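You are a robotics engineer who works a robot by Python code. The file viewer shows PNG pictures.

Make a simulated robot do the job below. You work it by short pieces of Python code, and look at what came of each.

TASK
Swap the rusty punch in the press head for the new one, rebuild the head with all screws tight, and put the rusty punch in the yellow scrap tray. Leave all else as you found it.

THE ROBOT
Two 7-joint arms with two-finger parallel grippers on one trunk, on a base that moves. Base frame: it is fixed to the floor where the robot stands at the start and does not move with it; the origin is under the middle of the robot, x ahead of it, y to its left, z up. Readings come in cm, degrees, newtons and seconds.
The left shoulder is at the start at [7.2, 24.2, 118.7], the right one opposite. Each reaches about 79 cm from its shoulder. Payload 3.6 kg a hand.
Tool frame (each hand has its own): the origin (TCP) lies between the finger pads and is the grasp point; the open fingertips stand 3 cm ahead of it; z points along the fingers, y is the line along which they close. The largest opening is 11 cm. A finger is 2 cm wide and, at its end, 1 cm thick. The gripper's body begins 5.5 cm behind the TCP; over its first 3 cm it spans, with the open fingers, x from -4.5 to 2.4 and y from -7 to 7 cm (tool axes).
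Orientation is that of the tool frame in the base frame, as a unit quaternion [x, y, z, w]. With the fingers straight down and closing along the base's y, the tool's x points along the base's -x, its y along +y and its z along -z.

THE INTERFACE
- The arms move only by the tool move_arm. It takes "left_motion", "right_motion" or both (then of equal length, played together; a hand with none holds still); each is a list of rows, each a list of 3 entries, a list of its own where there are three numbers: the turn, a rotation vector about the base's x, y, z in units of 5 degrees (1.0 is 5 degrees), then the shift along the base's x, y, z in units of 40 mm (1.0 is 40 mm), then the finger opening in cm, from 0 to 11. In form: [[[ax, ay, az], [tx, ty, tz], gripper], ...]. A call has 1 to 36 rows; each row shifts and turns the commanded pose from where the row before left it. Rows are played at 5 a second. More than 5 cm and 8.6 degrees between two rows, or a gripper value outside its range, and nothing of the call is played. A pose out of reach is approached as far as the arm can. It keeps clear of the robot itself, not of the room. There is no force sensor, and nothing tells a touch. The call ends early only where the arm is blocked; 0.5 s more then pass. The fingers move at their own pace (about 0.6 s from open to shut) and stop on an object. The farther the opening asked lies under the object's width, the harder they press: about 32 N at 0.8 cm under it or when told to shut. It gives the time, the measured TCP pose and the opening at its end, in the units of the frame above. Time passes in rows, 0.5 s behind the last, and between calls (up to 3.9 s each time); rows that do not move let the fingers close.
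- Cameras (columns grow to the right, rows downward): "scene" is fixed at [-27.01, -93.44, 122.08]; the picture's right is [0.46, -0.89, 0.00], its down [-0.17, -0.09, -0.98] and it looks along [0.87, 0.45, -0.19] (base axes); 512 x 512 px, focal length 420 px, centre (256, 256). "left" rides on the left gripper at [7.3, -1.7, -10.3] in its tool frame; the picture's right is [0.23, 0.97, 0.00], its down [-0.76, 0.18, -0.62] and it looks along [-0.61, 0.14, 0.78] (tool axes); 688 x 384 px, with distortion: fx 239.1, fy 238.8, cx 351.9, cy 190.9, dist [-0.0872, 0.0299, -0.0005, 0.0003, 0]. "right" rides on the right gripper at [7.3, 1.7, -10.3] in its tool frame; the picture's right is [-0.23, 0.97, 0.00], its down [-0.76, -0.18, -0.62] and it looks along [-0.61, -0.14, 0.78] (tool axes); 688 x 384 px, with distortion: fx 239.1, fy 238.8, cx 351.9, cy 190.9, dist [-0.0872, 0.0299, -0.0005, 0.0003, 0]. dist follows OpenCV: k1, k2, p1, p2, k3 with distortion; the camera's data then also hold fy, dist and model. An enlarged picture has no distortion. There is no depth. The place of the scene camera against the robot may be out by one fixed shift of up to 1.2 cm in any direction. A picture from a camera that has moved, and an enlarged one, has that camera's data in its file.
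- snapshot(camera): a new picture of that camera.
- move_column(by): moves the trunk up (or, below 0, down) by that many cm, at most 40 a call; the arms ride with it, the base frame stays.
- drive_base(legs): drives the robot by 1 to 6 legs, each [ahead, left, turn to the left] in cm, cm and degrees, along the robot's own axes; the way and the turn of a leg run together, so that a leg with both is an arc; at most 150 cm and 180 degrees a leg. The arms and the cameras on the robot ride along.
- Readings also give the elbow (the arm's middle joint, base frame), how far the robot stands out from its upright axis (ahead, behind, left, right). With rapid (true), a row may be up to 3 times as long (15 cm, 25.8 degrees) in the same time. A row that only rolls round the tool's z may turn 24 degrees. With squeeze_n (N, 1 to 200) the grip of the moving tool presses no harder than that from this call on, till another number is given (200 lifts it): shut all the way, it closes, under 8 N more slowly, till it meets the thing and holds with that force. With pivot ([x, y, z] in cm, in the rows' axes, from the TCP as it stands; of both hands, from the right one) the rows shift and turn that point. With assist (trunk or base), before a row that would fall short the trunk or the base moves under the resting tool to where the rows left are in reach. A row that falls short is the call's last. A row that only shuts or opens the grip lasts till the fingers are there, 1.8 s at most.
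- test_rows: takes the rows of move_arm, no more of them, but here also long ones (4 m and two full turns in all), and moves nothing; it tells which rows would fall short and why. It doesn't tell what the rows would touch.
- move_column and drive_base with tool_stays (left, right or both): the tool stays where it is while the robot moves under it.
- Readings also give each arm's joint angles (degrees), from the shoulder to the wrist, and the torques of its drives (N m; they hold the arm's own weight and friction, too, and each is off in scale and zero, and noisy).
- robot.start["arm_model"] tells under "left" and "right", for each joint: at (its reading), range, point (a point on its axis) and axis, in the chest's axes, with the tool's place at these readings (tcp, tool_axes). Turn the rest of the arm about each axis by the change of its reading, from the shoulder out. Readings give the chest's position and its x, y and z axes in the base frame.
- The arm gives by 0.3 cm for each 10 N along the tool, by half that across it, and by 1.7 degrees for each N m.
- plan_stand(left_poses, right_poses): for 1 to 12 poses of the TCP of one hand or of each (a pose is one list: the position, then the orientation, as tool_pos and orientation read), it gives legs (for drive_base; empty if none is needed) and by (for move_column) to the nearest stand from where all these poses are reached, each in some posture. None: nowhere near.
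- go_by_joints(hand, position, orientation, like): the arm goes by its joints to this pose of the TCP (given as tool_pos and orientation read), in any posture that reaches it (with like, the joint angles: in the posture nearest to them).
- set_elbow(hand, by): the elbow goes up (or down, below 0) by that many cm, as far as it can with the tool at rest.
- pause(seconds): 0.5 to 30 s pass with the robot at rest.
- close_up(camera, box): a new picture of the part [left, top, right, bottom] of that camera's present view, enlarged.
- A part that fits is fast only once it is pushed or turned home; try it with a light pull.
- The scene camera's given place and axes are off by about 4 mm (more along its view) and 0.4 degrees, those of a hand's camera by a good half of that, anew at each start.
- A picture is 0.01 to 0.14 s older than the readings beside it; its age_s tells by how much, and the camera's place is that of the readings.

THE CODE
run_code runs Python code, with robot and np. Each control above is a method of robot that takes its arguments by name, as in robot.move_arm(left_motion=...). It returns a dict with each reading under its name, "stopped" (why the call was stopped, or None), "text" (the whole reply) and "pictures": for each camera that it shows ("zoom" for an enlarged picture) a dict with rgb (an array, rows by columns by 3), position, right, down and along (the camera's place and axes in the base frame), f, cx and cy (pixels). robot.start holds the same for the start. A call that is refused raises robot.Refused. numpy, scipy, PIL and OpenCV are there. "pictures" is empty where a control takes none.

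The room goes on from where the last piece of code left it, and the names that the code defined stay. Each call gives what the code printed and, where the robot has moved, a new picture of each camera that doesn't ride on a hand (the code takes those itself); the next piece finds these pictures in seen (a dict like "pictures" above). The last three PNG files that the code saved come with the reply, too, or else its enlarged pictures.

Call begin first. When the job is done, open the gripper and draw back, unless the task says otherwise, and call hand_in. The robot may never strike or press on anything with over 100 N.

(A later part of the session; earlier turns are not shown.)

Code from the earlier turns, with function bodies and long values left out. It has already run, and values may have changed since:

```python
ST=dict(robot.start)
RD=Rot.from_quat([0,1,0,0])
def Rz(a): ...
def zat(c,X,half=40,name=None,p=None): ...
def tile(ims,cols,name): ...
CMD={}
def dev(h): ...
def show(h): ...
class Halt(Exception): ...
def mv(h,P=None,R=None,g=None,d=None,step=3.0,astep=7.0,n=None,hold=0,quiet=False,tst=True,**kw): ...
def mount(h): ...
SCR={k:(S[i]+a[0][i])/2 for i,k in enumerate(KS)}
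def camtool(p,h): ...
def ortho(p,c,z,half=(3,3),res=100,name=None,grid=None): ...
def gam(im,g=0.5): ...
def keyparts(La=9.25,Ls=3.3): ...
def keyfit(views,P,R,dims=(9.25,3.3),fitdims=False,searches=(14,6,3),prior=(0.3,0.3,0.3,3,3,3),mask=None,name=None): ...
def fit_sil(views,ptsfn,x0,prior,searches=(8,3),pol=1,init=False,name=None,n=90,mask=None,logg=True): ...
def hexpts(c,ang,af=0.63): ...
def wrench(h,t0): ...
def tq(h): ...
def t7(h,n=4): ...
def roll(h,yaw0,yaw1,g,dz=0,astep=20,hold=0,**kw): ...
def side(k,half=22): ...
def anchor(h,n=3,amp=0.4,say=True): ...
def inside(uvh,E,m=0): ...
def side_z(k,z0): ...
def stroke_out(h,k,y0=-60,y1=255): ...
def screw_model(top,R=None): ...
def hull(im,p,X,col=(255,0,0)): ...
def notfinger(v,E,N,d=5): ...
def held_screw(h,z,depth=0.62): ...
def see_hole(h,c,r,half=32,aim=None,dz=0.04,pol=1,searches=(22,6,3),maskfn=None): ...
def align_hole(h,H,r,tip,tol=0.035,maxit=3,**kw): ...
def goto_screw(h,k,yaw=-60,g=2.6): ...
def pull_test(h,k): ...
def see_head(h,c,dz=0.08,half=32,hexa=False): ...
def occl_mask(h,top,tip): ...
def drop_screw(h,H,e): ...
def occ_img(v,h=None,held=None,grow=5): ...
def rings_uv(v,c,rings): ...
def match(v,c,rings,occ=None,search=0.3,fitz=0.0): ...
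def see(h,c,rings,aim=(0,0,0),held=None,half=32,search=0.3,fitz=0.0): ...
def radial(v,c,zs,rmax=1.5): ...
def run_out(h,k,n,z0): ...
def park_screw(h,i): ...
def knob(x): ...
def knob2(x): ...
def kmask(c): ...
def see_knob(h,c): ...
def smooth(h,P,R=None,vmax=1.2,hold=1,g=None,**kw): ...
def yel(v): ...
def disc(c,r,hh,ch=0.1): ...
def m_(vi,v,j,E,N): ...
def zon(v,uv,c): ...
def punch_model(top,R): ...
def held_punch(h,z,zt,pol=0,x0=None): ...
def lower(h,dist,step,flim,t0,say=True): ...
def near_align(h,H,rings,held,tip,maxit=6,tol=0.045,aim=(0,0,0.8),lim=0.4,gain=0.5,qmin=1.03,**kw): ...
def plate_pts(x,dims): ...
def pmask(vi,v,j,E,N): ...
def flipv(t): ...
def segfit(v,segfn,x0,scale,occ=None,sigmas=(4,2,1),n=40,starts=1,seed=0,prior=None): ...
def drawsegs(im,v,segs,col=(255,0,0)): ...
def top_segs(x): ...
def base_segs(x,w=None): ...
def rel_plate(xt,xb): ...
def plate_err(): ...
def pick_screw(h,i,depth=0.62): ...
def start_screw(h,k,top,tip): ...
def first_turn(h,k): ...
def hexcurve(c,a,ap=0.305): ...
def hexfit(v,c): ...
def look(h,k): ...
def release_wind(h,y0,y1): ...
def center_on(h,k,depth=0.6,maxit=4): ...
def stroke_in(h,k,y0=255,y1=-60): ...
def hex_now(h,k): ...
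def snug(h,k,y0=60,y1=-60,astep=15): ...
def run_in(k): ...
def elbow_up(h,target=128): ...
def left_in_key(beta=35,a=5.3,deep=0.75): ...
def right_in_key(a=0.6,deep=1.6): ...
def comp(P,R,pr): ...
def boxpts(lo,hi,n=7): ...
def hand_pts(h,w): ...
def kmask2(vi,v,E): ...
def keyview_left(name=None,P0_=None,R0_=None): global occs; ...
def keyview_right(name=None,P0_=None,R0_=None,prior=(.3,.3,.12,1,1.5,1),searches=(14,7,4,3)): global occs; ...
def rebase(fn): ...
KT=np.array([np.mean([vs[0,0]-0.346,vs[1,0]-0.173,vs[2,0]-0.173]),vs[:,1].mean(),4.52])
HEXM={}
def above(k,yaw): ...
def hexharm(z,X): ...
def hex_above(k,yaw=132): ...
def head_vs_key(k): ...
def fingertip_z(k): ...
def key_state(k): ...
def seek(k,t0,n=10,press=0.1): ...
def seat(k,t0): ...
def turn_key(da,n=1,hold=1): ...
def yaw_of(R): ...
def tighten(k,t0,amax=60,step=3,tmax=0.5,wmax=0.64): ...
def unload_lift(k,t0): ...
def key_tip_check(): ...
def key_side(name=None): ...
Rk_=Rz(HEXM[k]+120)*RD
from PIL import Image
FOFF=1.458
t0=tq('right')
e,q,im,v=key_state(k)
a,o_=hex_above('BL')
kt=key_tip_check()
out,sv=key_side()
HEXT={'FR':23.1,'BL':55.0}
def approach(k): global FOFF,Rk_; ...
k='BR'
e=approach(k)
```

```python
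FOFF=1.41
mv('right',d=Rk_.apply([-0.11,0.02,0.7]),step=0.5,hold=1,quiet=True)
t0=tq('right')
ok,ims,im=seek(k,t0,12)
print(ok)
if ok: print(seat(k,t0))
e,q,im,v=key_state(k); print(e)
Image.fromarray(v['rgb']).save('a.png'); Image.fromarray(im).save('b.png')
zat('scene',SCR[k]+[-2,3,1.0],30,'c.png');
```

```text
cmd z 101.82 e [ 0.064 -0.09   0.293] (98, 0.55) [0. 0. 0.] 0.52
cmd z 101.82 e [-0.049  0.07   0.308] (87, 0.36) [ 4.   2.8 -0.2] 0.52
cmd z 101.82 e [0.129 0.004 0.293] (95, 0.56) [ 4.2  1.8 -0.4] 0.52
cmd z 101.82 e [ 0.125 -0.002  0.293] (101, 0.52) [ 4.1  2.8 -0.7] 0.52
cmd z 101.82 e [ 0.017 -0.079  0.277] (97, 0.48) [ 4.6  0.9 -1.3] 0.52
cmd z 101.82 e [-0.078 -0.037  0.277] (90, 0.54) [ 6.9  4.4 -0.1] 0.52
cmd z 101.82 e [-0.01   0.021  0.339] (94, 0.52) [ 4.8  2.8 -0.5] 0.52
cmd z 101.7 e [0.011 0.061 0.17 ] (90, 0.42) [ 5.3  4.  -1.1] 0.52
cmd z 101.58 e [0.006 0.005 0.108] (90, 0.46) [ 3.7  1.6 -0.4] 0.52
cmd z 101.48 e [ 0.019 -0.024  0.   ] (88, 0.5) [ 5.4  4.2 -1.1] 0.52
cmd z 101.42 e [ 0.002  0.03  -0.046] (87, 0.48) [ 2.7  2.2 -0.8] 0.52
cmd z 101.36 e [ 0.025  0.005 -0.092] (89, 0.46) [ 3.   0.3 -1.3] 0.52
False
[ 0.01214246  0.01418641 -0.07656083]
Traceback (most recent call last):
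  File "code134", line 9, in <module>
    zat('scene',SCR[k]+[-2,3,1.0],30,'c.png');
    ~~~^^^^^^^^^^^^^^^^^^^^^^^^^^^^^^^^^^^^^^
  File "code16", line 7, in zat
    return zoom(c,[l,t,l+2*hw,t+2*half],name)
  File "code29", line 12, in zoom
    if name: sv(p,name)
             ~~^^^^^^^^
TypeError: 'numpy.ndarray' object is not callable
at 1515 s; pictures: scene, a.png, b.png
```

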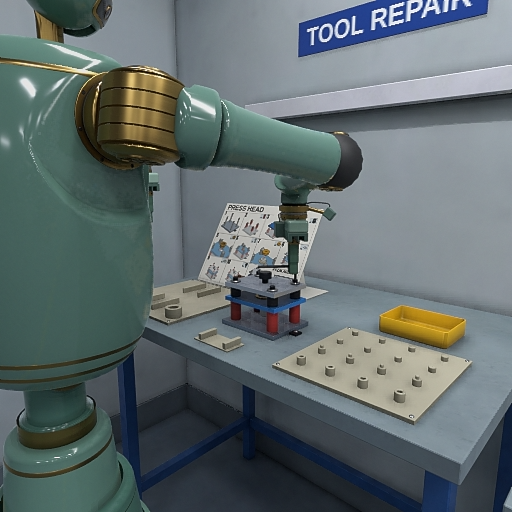

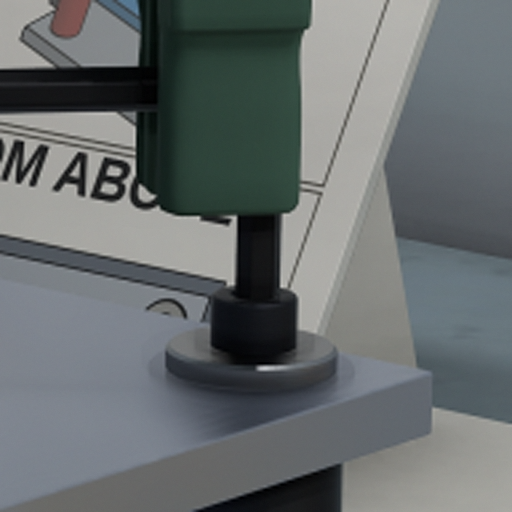

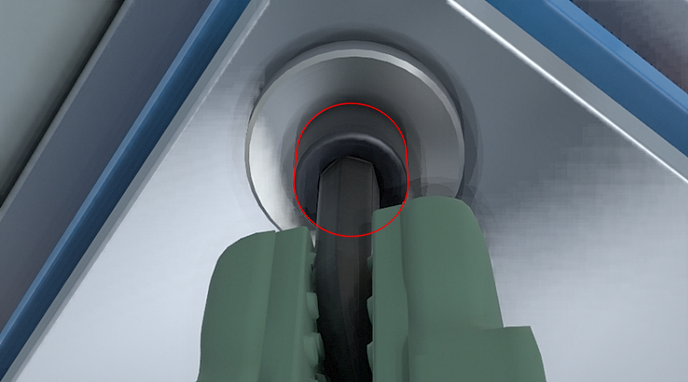

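```python
def sv(p,name): Image.fromarray(p['rgb'] if isinstance(p,dict) else p).save(name)
ok,ims,im=seek(k,t0,10)
print(ok)
if ok: print(seat(k,t0))
e,q,im,v=key_state(k); print(e)
sv(v,'a.png'); sv(im,'b.png')
zat('scene',SCR[k]+[-2,3,1.0],30,'c.png');
```

```text
cmd z 101.3 e [ 0.012  0.014 -0.077] (87, 0.51) [ 6.   1.7 -3. ] 0.52
cmd z 101.3 e [ 0.006  0.014 -0.061] (87, 0.45) [ 6.2  1.1 -2.3] 0.52
cmd z 101.3 e [-0.006  0.014 -0.046] (86, 0.51) [ 6.9  1.2 -2.9] 0.52
cmd z 101.3 e [-0.006  0.015 -0.046] (87, 0.46) [ 6.2  0.5 -2.9] 0.52
cmd z 101.3 e [-0.006  0.015 -0.046] (87, 0.45) [ 6.7  1.2 -2.8] 0.52
cmd z 101.3 e [-0.017  0.014 -0.03 ] (86, 0.49) [ 7.   0.6 -2.9] 0.52
cmd z 101.3 e [-0.008  0.012 -0.061] (83, 0.47) [ 1.9 -1.6 -3.5] 0.52
cmd z 101.3 e [ 0.005  0.01  -0.077] (85, 0.41) [ 5.1  0.6 -3.9] 0.52
cmd z 101.3 e [ 0.006  0.008 -0.077] (84, 0.44) [ 3.2 -0.3 -3.9] 0.52
cmd z 101.3 e [ 0.006  0.007 -0.077] (86, 0.45) [ 5.3  0.5 -4.1] 0.52
False
[ 0.0092299   0.0066555  -0.07656083]
at 1522 s; pictures: scene, a.png, b.png, c.png
```

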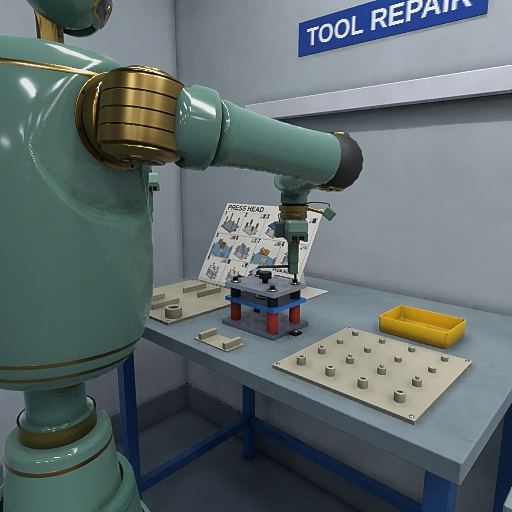

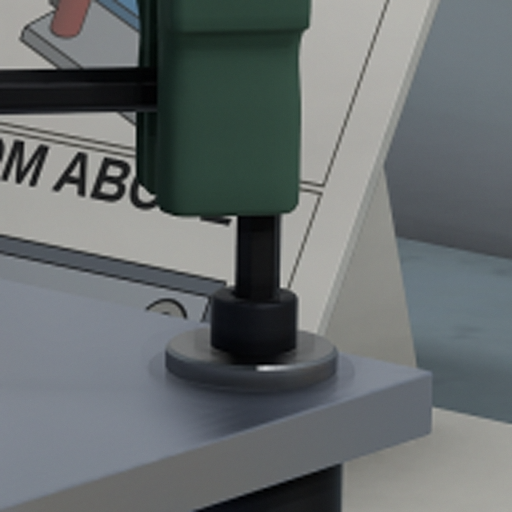

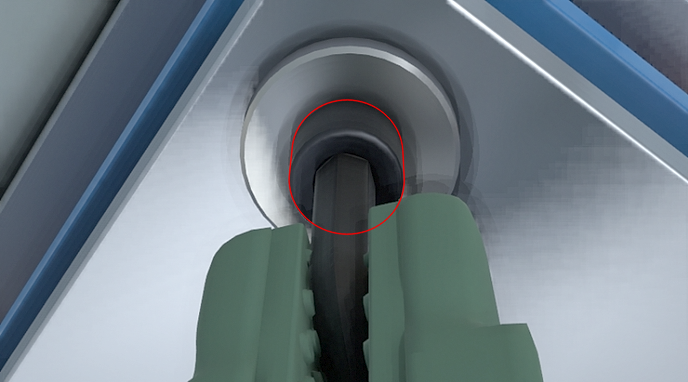

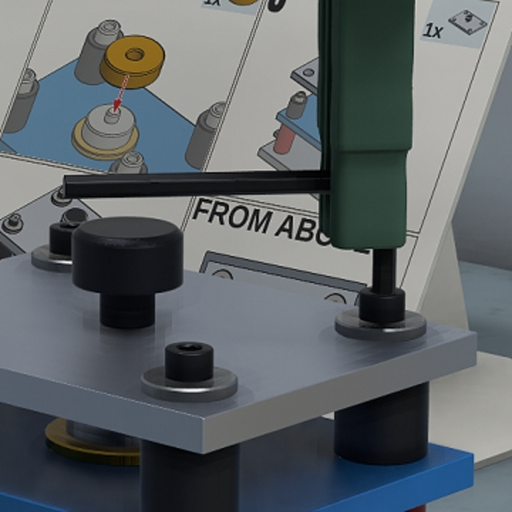

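```python
def st_(tag):
    e,q,im,v=key_state(k); w=wrench('right',t0); print(tag,'e',e.round(3),w[:3],'t7',tq('right')[6],ST['right_width']); return e,w,v,im
R=CMD['right'][1]
mv('right',d=R.apply([-0.05,0,0]),n=2,hold=1,quiet=True,tst=False); e,w,v,im=st_('shift')
if e[2]>-0.13:
    for da in (-2,-2,2,2,2,2,-2,-2):
        turn_key(da); e,w,v,im=st_(da)
        if e[2]<-0.13 or w[2]>-1.2: break
sv(v,'a.png'); sv(im,'b.png')
```

```text
shift e [ 0.024 -0.004 -0.092] [ 1.6 -1.6 -1.1] t7 0.07 0.52
-2 e [ 0.035 -0.028 -0.077] [ 0.4 -1.4 -1.8] t7 0.08 0.52
-2 e [ 0.035 -0.032 -0.077] [ 0.8 -1.3 -1.7] t7 0.08 0.52
2 e [ 0.041 -0.047 -0.077] [ 1.1 -0.2 -2.7] t7 -0.01 0.52
2 e [ 0.045 -0.049 -0.077] [ 3.2  0.3 -2.4] t7 0.01 0.52
2 e [ 0.05  -0.03  -0.107] [ 3.9  1.4 -4.2] t7 -0.05 0.52
2 e [ 0.091 -0.014 -0.123] [ 2.   2.1 -3.1] t7 -0.03 0.52
-2 e [ 0.061  0.008 -0.2  ] [ 5.5  3.5 -1.7] t7 0.02 0.52
at 1526 s; pictures: scene, a.png, b.png
```

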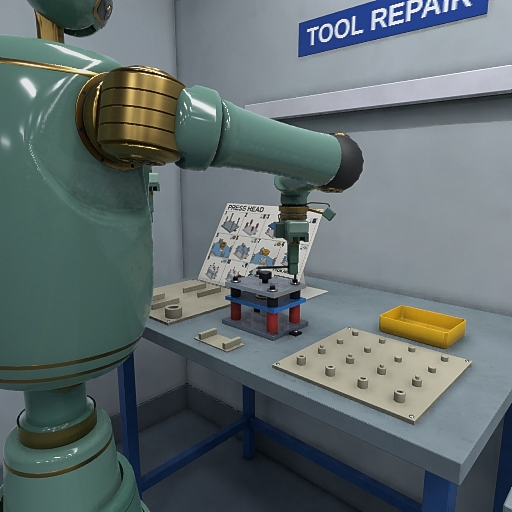

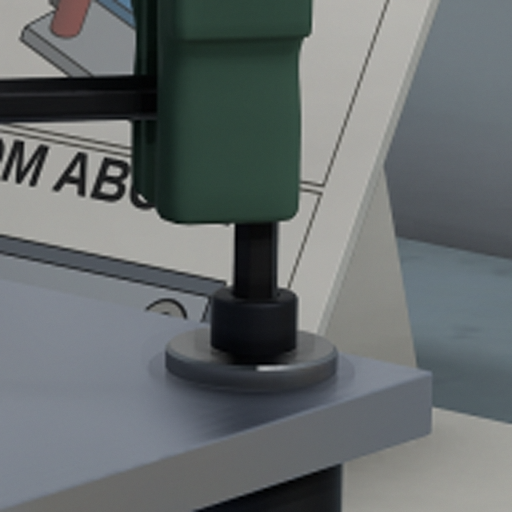

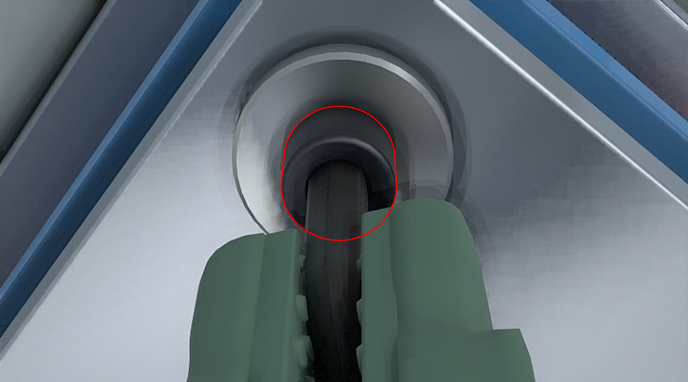

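```python
print(seat(k,t0))
e,w,v,im=st_('seated')
sv(v,'a.png'); sv(im,'b.png')
zat('scene',SCR[k]+[-2,3,1.0],30,'c.png');
```

```text
depth -0.2 [ 5.5  3.1 -1.2]
 depth -0.35 [ 2.9  1.4 -0.8]
 depth -0.42 [ 3.5  2.5 -0.8]
 depth -0.52 [ 5.   2.  -2.6]
 depth -0.52 [ 2.1  0.4 -2. ]
 depth -0.52 [ 7.8  4.4 -8.3]
-0.5227905877035858
seated e [ 0.061  0.004 -0.523] [ 7.8  4.4 -8.3] t7 0.02 0.52
at 1529 s; pictures: scene, a.png, b.png, c.png
```

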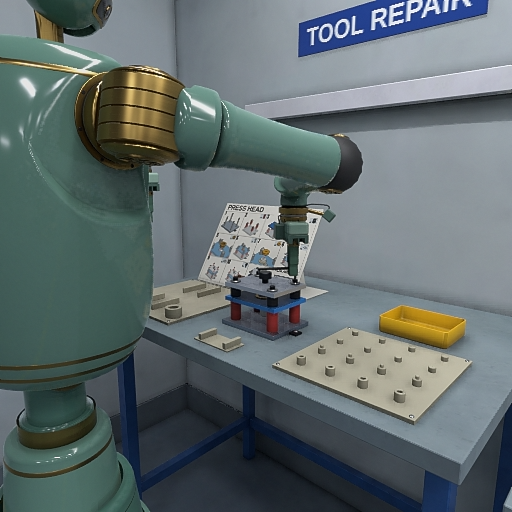

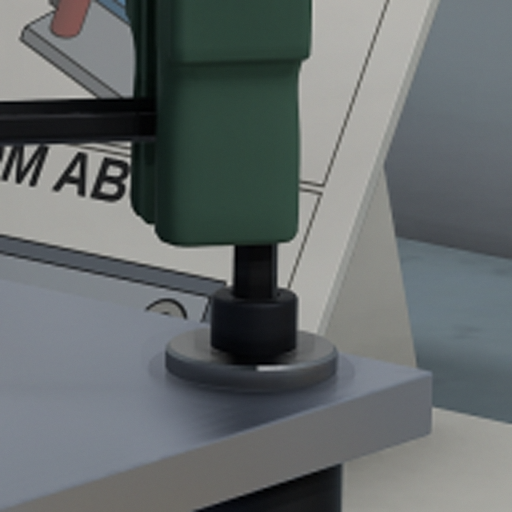

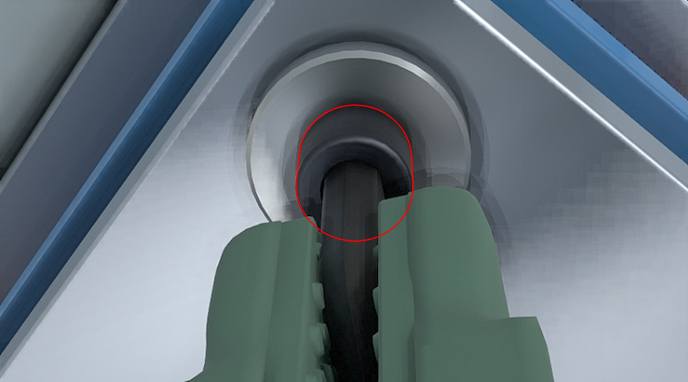

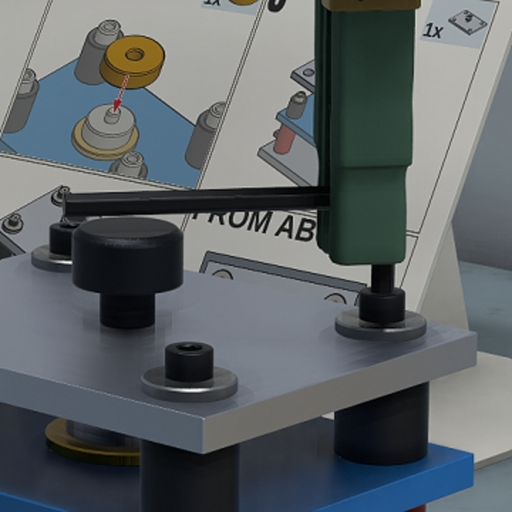

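```python
mv('right',d=[0,0,0.1],hold=1,quiet=True,tst=False)
tot=tighten(k,t0,amax=96,step=3,tmax=0.58,wmax=0.62); print(tot, yaw_of(CMD['right'][1]))
v=zat('scene',SCR[k]+[0,0,1.0],30,'a.png')
z=zat('right',SCR[k]+[0,0,0.3],40); sv(gam(z['rgb'],0.6),'b.png')
```

```text
turned 3 t7 0.06 w 0.52 yaw dev 0.2 [ 3.   0.7 -4.3]
 turned 6 t7 0.09 w 0.52 yaw dev 0.4 [ 0.6 -1.2 -3.6]
 turned 9 t7 0.27 w 0.55 yaw dev 0.6 [ 7.4  3.3 -5.3]
 turned 12 t7 0.25 w 0.55 yaw dev 0.7 [ 3.2  0.9 -3.9]
 turned 15 t7 0.3 w 0.55 yaw dev 0.4 [ 5.7  2.6 -3.8]
 turned 18 t7 0.24 w 0.55 yaw dev 0.8 [ 4.5  1.4 -4.2]
 turned 21 t7 0.22 w 0.55 yaw dev 0.6 [ 2.1  0.1 -3.9]
 turned 24 t7 0.36 w 0.55 yaw dev 0.7 [ 5.5  2.4 -3.8]
 turned 27 t7 0.34 w 0.55 yaw dev 0.5 [ 6.5  2.7 -4.3]
 turned 30 t7 0.4 w 0.55 yaw dev 0.9 [ 4.6  2.  -5.1]
 turned 33 t7 0.38 w 0.55 yaw dev 0.9 [ 4.4  1.5 -4.3]
 turned 36 t7 0.34 w 0.55 yaw dev 0.7 [ 2.1 -0.3 -3.7]
 turned 39 t7 0.39 w 0.55 yaw dev 0.8 [ 6.6  3.4 -4.7]
 turned 42 t7 0.37 w 0.55 yaw dev 0.8 [ 5.8  1.8 -3.5]
 turned 45 t7 0.38 w 0.55 yaw dev 0.6 [ 3.6  0.3 -4.1]
 turned 48 t7 0.43 w 0.56 yaw dev 0.8 [ 6.9  2.5 -4.2]
 turned 51 t7 0.44 w 0.56 yaw dev 0.7 [ 6.3  2.1 -4.5]
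 turned 54 t7 0.42 w 0.56 yaw dev 0.9 [ 5.6  2.2 -4.5]
 turned 57 t7 0.46 w 0.56 yaw dev 0.9 [ 5.7  2.7 -4. ]
 turned 60 t7 0.44 w 0.56 yaw dev 1.1 [ 2.8 -0.  -2.7]
 turned 63 t7 0.47 w 0.56 yaw dev 1.0 [ 5.8  1.8 -3.2]
 turned 66 t7 0.5 w 0.56 yaw dev 1.0 [ 5.9  2.9 -4.5]
 turned 69 t7 0.45 w 0.56 yaw dev 0.9 [ 5.5  0.8 -3.2]
 turned 72 t7 0.52 w 0.56 yaw dev 1.0 [ 9.3  3.8 -2.7]
 turned 75 t7 0.5 w 0.56 yaw dev 1.1 [ 6.2  2.1 -4.4]
 turned 78 t7 0.5 w 0.56 yaw dev 0.8 [ 6.2  0.9 -4.8]
 turned 81 t7 0.52 w 0.56 yaw dev 1.1 [ 8.   2.9 -5.3]
 turned 84 t7 0.52 w 0.58 yaw dev 0.9 [ 5.2  0.1 -4.4]
 turned 87 t7 0.73 w 0.6 yaw dev 1.4 [10.6  3.3 -4.8]
87 53.42528702179805
at 1546 s; pictures: scene, a.png, b.png
```

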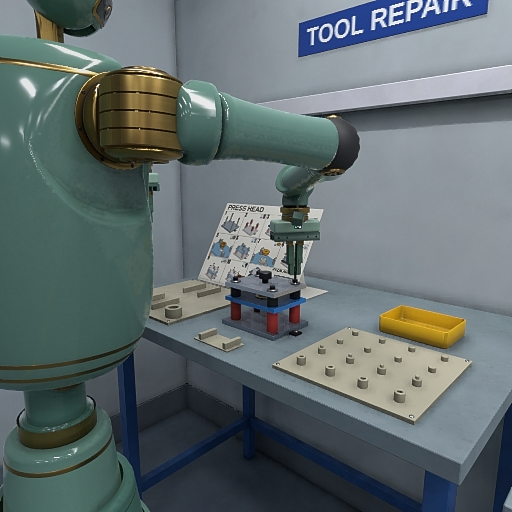

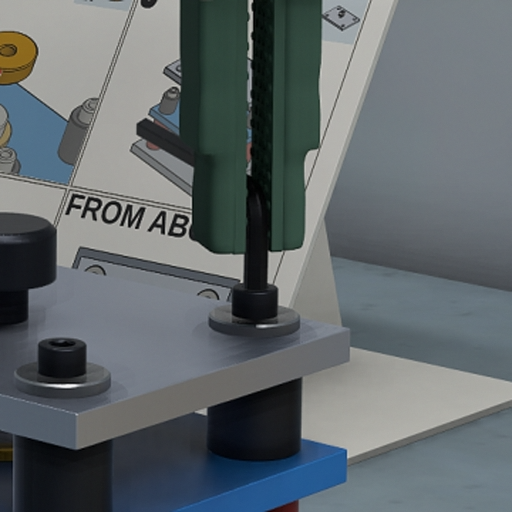

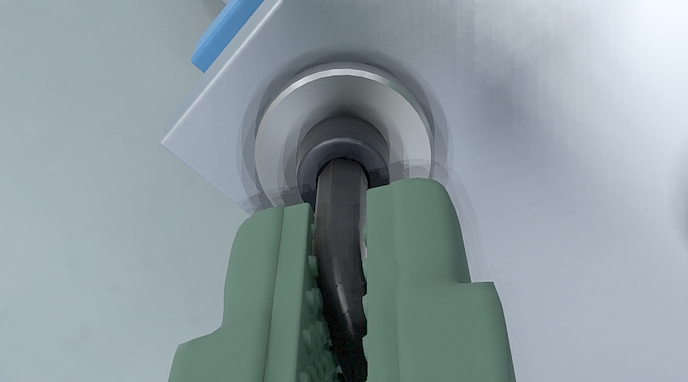

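```python
def unload_lift2(k,t0):
    for i in range(8):
        turn_key(1.5); t=tq('right')[6]; print(' back t7',t,ST['right_width'],dev('right')[1][2].round(1))
        if t<0.1 and dev('right')[1][2]<0.5: break
    turn_key(1.5); print(' back t7',tq('right')[6])
    for i in range(3):
        mv('right',d=[0,0,0.3],hold=1,quiet=True,tst=False); w=wrench('right',t0); print(' up',w[:3])
        if w[2]>6:
            turn_key(1.5); w=wrench('right',t0); print('  eased',w[:3],tq('right')[6])
            if w[2]>8: raise Halt('stuck')
    mv('right',d=[0,0,2.5],step=0.8,hold=1,quiet=True,tst=False)
unload_lift2(k,t0)
a,o_=hex_above(k); HEXT[k]=a
kt=key_tip_check()
out,svv=key_side()
print(ST['right_width'])
sv(o_,'a.png'); sv(kt,'b.png'); sv(svv,'c.png')
```

```text
back t7 0.46 0.61 0.6
 back t7 0.28 0.57 0.6
 back t7 0.1 0.55 0.2
 back t7 -0.02 0.55 0.0
 back t7 -0.02
 up [5.3 1.2 0.6]
 up [ 5.3 -0.1  0.8]
 up [12.4  5.2 -1.8]
BR hex 5.3 strength 0.73
side: tip x, tip below finger, pitch [0.57 1.28 0.5 ]
0.54
at 1555 s; pictures: scene, a.png, b.png, c.png
```

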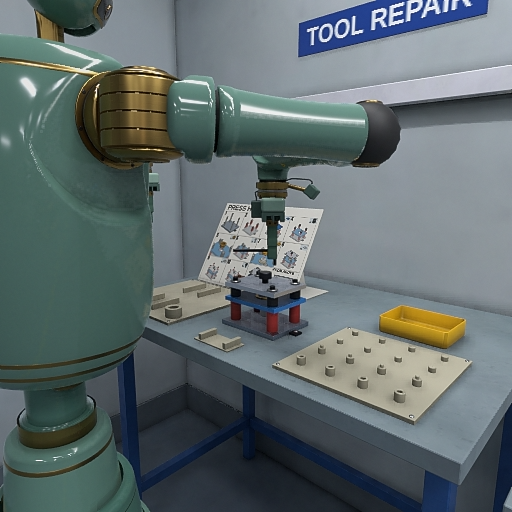

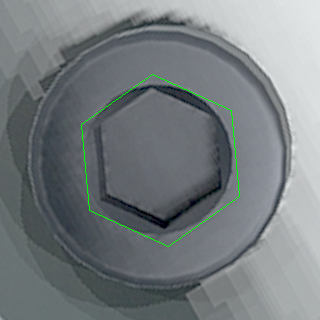

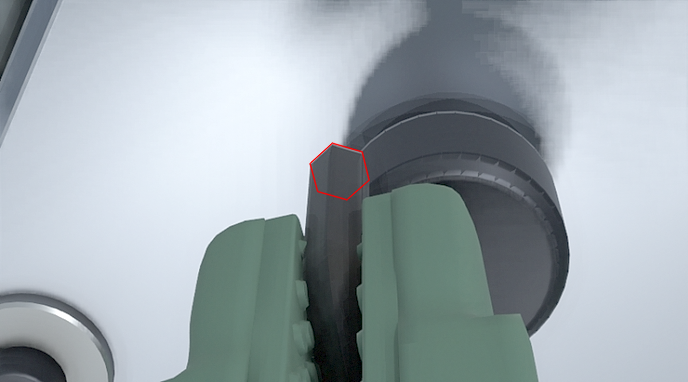

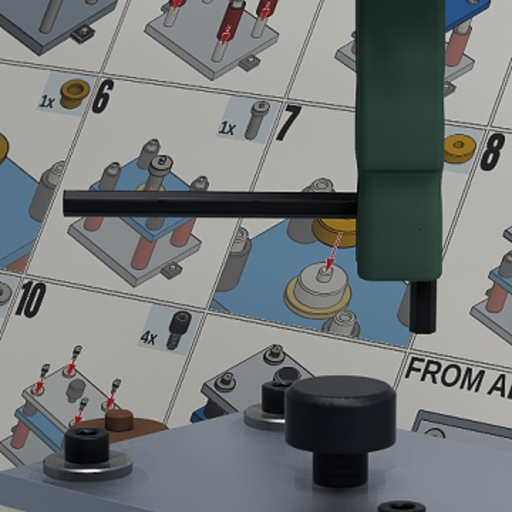

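```python
KT[0]=0.57; KT[2]=4.50
k='FL'; e=approach(k); show('right')
```

```text
[-0.07  0.05  2.94] (113, 0.73)
[ 0.05 -0.01  1.13] (96, 0.23)
FOFF 1.4808127603805508
right cmd [ 68.45 -25.66 102.59] rpy [  0.   0. 126.] dev [0.09 0.   0.09] [-0.3 -0.   0.2] w 0.54 q [88, 9, -95, 86, 116, -101, -17]
at 1559 s; pictures: scene, a.png, c.png, b.png
```

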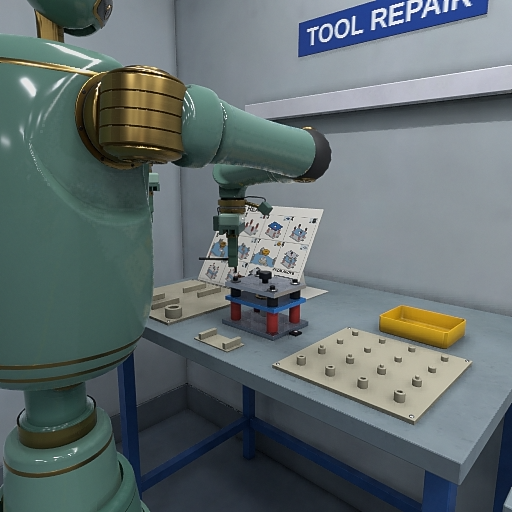

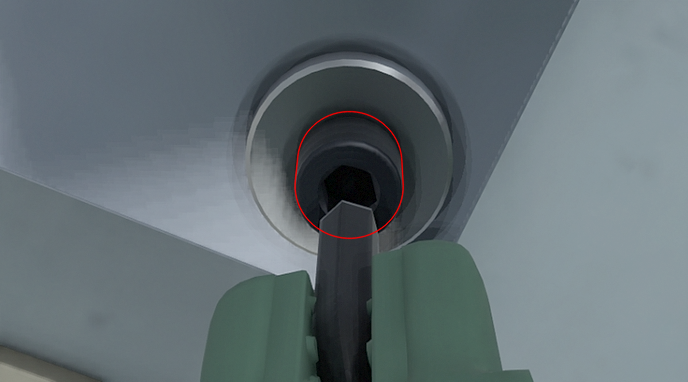

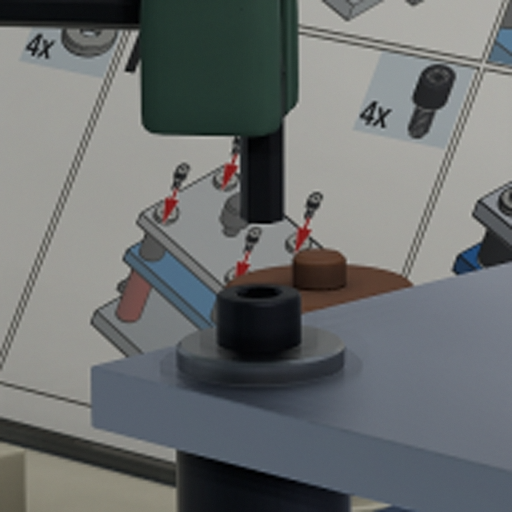

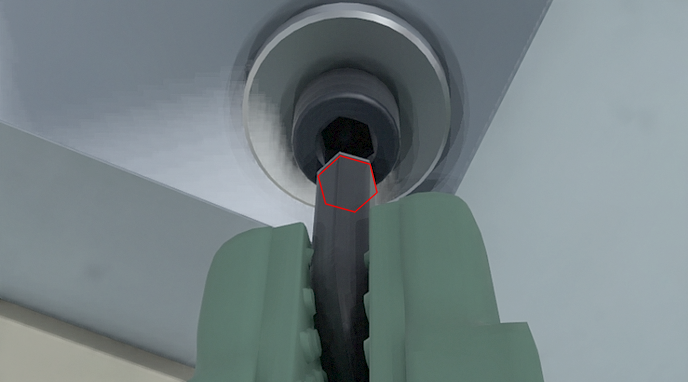

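```python
KT[0]=0.61
mv('right',d=Rk_.apply([0.0,0.0,0.85]),step=0.5,hold=1,quiet=True)
t0=tq('right')
ok,ims,im=seek(k,t0,12)
print(ok)
e,w,v,im=st_('now')
sv(v,'a.png'); sv(im,'b.png')
```

```text
cmd z 101.74 e [ 0.064 -0.04   0.249] (105, 0.49) [0. 0. 0.] 0.54
cmd z 101.62 e [0.062 0.011 0.202] (103, 0.51) [ 1.7  1.5 -0.6] 0.54
cmd z 101.5 e [-0.035 -0.05  -0.002] (95, 0.48) [ 2.  2. -0.] 0.54
cmd z 101.44 e [-0.036 -0.056  0.014] (92, 0.52) [ 2.2  1.8 -0.4] 0.54
cmd z 101.38 e [ 0.007  0.04  -0.08 ] (90, 0.61) [ 3.8  2.9 -1.1] 0.54
cmd z 101.32 e [-0.003  0.01  -0.08 ] (89, 0.65) [ 1.9 -0.6 -0.7] 0.54
cmd z 101.26 e [ 0.029  0.026 -0.252] (86, 0.56) [ 5.9  3.1 -1.8] 0.54
True
now e [ 0.025  0.023 -0.252] [ 5.9  3.1 -1.8] t7 -0.07 0.54
at 1563 s; pictures: scene, a.png, b.png
```

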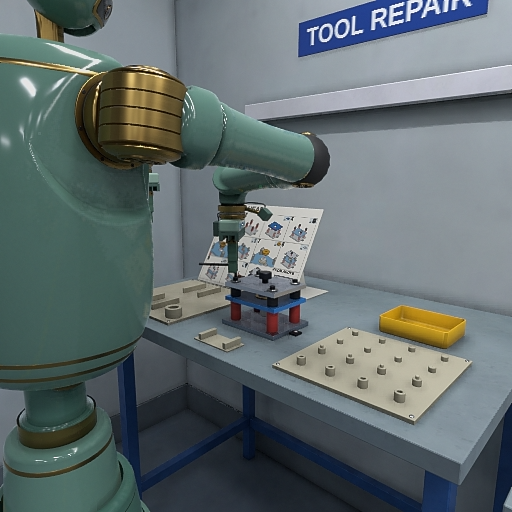

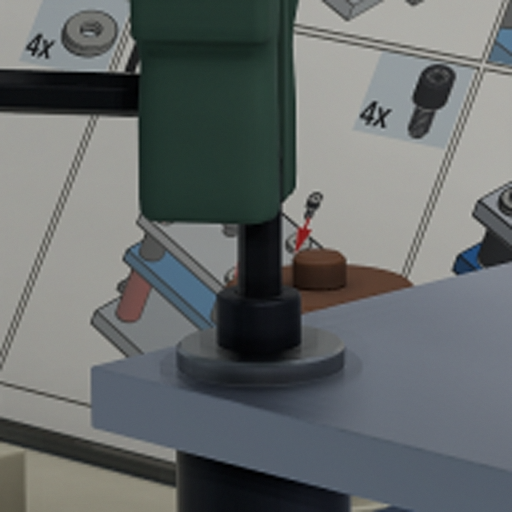

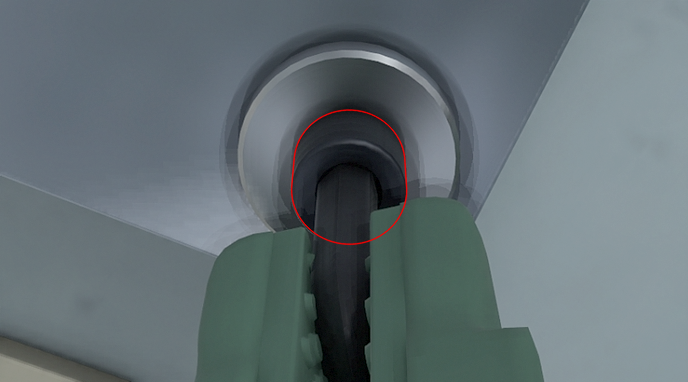

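```python
dp=seat(k,t0); print(dp)
if dp<-0.42:
    if wrench('right',t0)[2]<-6: mv('right',d=[0,0,0.1],hold=1,quiet=True,tst=False)
    tot=tighten(k,t0,amax=96,step=3,tmax=0.6,wmax=0.62); print(tot, yaw_of(CMD['right'][1]))
v=zat('scene',SCR[k]+[0,0,1.0],30,'a.png')
z=zat('right',SCR[k]+[0,0,0.3],40); sv(gam(z['rgb'],0.6),'b.png')
```

```text
depth -0.3 [ 1.4 -1.1 -0.2]
 depth -0.33 [ 3.7  0.4 -1.3]
 depth -0.46 [ 1.  -3.7 -1.8]
 depth -0.52 [ 1.6 -0.1 -4.6]
-0.518525144758631
 turned 3 t7 0.07 w 0.54 yaw dev 0.4 [ 4.1  0.5 -4.2]
 turned 6 t7 0.08 w 0.54 yaw dev 0.5 [ 2.7  1.2 -3.9]
 turned 9 t7 0.33 w 0.56 yaw dev 1.0 [ 2.2 -0.5 -3.7]
 turned 12 t7 0.41 w 0.56 yaw dev 1.2 [ 2.3  1.5 -4. ]
 turned 15 t7 0.41 w 0.56 yaw dev 1.0 [ 0.8 -1.5 -2.9]
 turned 18 t7 0.36 w 0.57 yaw dev 0.9 [ 3.1  0.4 -5. ]
 turned 21 t7 0.45 w 0.57 yaw dev 1.0 [ 1.7 -1.5 -3.8]
 turned 24 t7 0.45 w 0.57 yaw dev 1.2 [ 6.3  2.1 -4.1]
 turned 27 t7 0.48 w 0.57 yaw dev 0.9 [ 4.1  1.9 -1.3]
 turned 30 t7 0.41 w 0.57 yaw dev 1.1 [ 3.5 -2.4 -4.1]
 turned 33 t7 0.45 w 0.57 yaw dev 1.1 [ 4.3  2.8 -4.5]
 turned 36 t7 0.48 w 0.57 yaw dev 0.8 [ 4.2  3.1 -4.9]
 turned 39 t7 0.49 w 0.57 yaw dev 0.6 [ 2.2 -0.6 -4.1]
 turned 42 t7 0.52 w 0.57 yaw dev 1.3 [ 3.5  1.3 -5.2]
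 turned 45 t7 0.74 w 0.6 yaw dev 1.4 [ 4.4 -1.1 -1.1]
45 80.9913182353517
at 1574 s; pictures: scene, a.png, b.png
```

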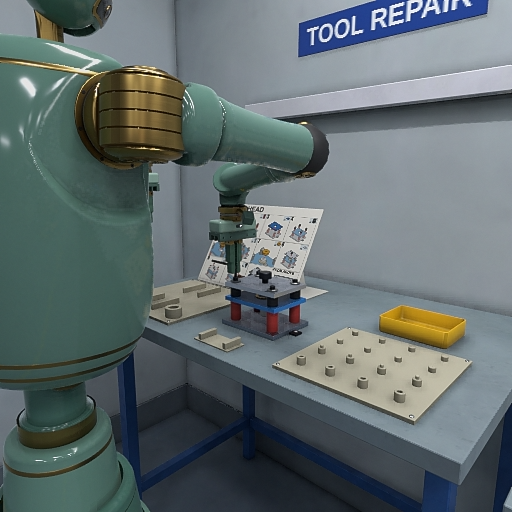

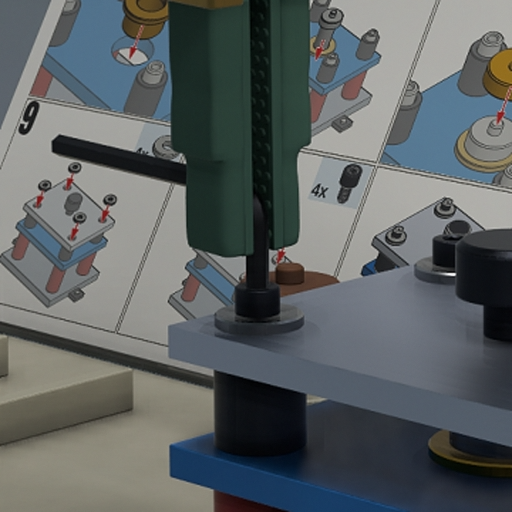

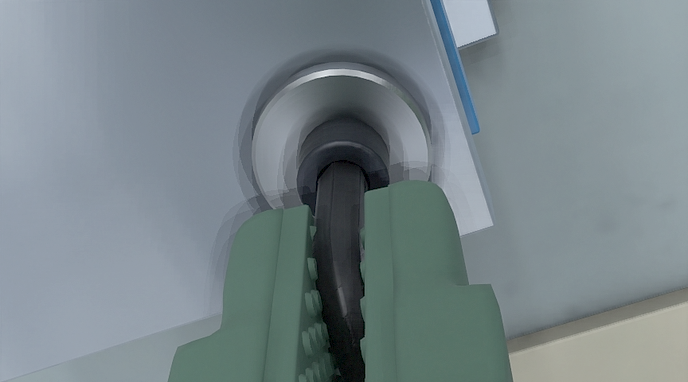

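```python
unload_lift2(k,t0)
os_=[]
for kk in ['FL','BL','BR','FR']:
    a,o_=hex_above(kk); print(kk,HEXM[kk],HEXT.get(kk),a); HEXT[kk]=a; os_.append(o_)
kt=key_tip_check()
out,svv=key_side()
print(ST['right_width'])
tile(os_,4,'a.png'); sv(kt,'b.png'); sv(svv,'c.png')
```

```text
back t7 0.46 0.6 0.7
 back t7 0.21 0.53 0.4
 back t7 0.09 0.52 0.3
 back t7 -0.07
 up [4.7 0.1 2.8]
 up [ 2.6 -0.6  5.1]
 up [4.1 0.5 0.7]
FL hex 32.9 strength 0.75
FL 5.991318235351713 None 32.85344024717959
BL hex 55.5 strength 0.78
BL 8.401461184132827 55.0 55.450241442264584
BR hex 5.7 strength 0.67
BR 18.425287021798148 5.339623124247467 5.726565083403983
FR hex 23.8 strength 0.47
FR 23.258543912639375 23.1 23.76539030021668
side: tip x, tip below finger, pitch [0.58 1.31 0.5 ]
0.52
at 1588 s; pictures: scene, a.png, b.png, c.png
```

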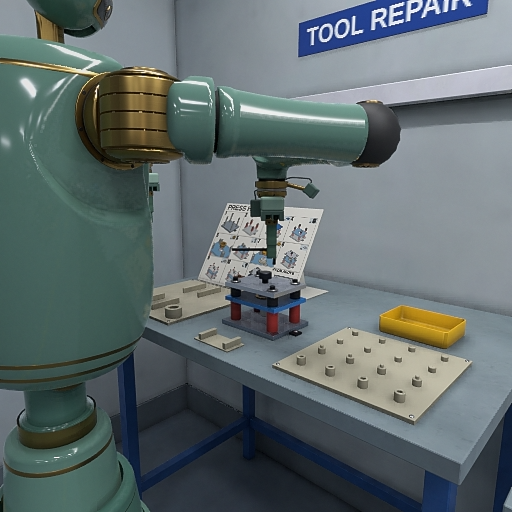

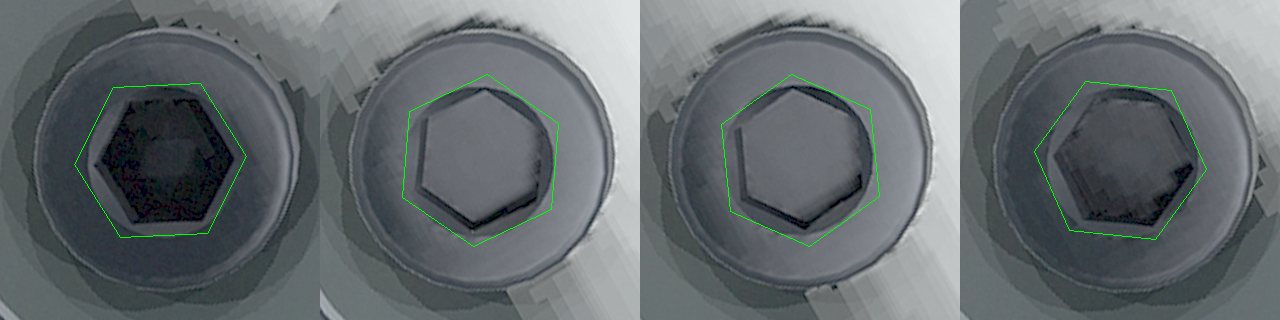

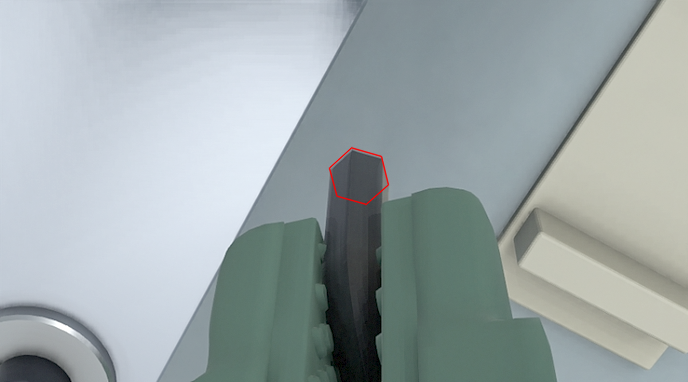

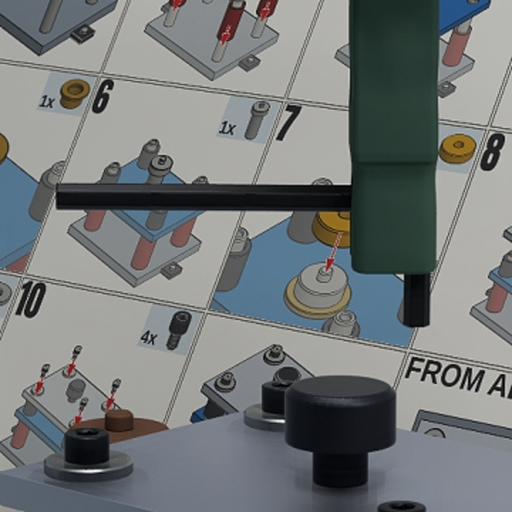

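```python
HEXM0=dict(HEXM); HEXM['FR']=23.5
KT[0]=0.59
k='FR'; e=approach(k)
mv('right',d=Rk_.apply([0.6*e[0],0.6*e[1],e[2]-0.3]),step=0.5,hold=1,quiet=True)
t0=tq('right')
ok,ims,im=seek(k,t0,12)
print(ok)
e,w,v,im=st_('now')
sv(v,'a.png'); sv(im,'b.png')
```

```text
[-0.08  0.04  3.02] (128, 0.57)
[ 0.04 -0.11  1.01] (94, 0.66)
FOFF 1.2836917149168041
cmd z 101.81 e [-0.09  -0.009  0.375] (90, 0.58) [0. 0. 0.] 0.52
cmd z 101.81 e [0.072 0.031 0.346] (100, 0.52) [-0.3  0.2 -0.7] 0.52
cmd z 101.69 e [-0.077  0.046  0.302] (92, 0.59) [-1.8 -3.3  0.6] 0.52
cmd z 101.69 e [ 0.084 -0.017  0.259] (99, 0.59) [-0.  -1.3  0.1] 0.52
cmd z 101.69 e [ 0.08  -0.021  0.259] (99, 0.56) [-1.5 -1.2  0.1] 0.52
cmd z 101.69 e [-0.054 -0.004  0.216] (93, 0.62) [-2.9 -3.3  1.2] 0.52
cmd z 101.57 e [-0.01  -0.013  0.114] (95, 0.63) [-0.8  0.  -0.5] 0.52
cmd z 101.45 e [-0.043 -0.057  0.028] (90, 0.64) [ 1.6  0.5 -0.9] 0.52
cmd z 101.39 e [-0.048  0.003  0.013] (88, 0.64) [-1.4 -1.7 -0.1] 0.52
cmd z 101.33 e [ 0.001  0.022 -0.016] (87, 0.56) [-1.5 -0.5 -0.4] 0.52
cmd z 101.27 e [-0.005  0.025 -0.175] (86, 0.56) [-2.3  1.4  0.2] 0.52
True
now e [-0.006  0.025 -0.175] [-2.3  1.4  0.2] t7 -0.01 0.52
at 1599 s; pictures: scene, c.png, a.png, b.png
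```

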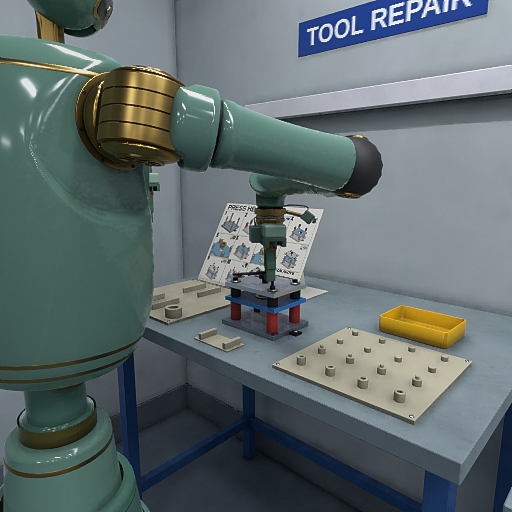

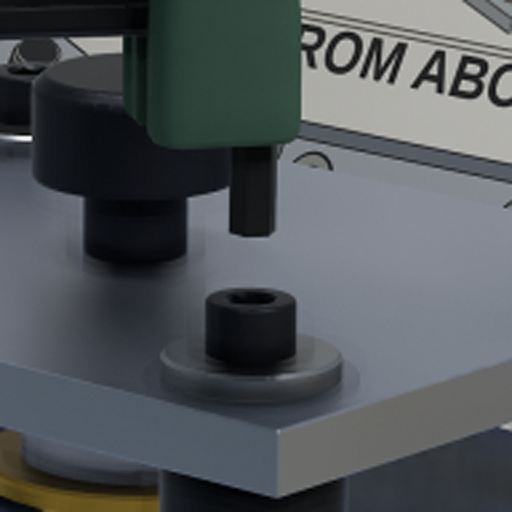

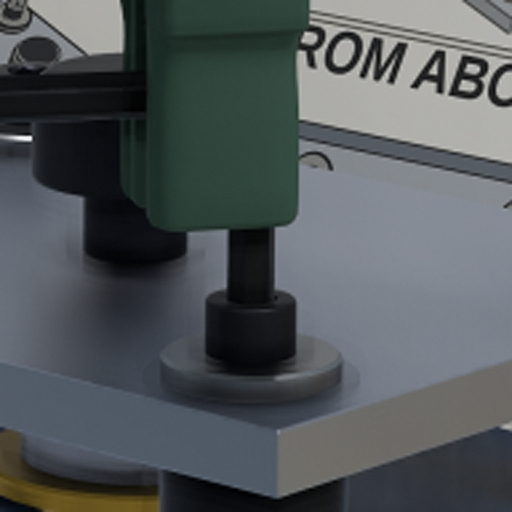

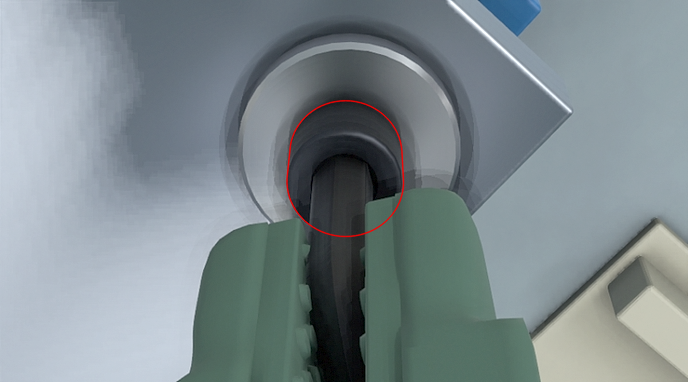

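```python
dp=seat(k,t0); print(dp)
if dp<-0.40:
    if wrench('right',t0)[2]<-6: mv('right',d=[0,0,0.1],hold=1,quiet=True,tst=False)
    tot=tighten(k,t0,amax=40,step=2,tmax=0.66,wmax=0.62); print(tot, yaw_of(CMD['right'][1]))
    unload_lift2(k,t0)
    a,o_=hex_above(k); print(a)
    kt=key_tip_check(); out,svv=key_side(); print(ST['right_width'])
    sv(o_,'a.png'); sv(kt,'b.png'); sv(svv,'c.png')
```

```text
depth -0.23 [-2.8 -2.8  0.2]
 depth -0.38 [-1.7  1.  -0. ]
 depth -0.44 [-1.3 -1.7  0. ]
 depth -0.44 [ 2.2  1.6 -5.3]
-0.4351965070755396
 turned 2 t7 0.0 w 0.52 yaw dev 0.3 [-1.8  1.6 -0.2]
 turned 4 t7 0.07 w 0.52 yaw dev 0.3 [-1.6  2.2 -3.1]
 turned 6 t7 0.24 w 0.53 yaw dev 0.7 [-2.   2.9 -3.5]
 turned 8 t7 0.53 w 0.54 yaw dev 1.0 [-2.2 -1.1 -2.2]
 turned 10 t7 0.7 w 0.56 yaw dev 1.6 [ 1.1  2.  -2.9]
10 133.5
 back t7 0.32 0.56 0.8
 back t7 0.19 0.55 0.6
 back t7 0.06 0.55 0.3
 back t7 -0.02
 up [ 0.7 -1.2  3.9]
 up [1.  0.7 1.1]
 up [-2.2 -2.6  0.9]
FR hex 24.3 strength 0.55
24.290673325600324
side: tip x, tip below finger, pitch [0.58 1.28 0.75]
0.52
at 1612 s; pictures: scene, a.png, b.png, c.png
```

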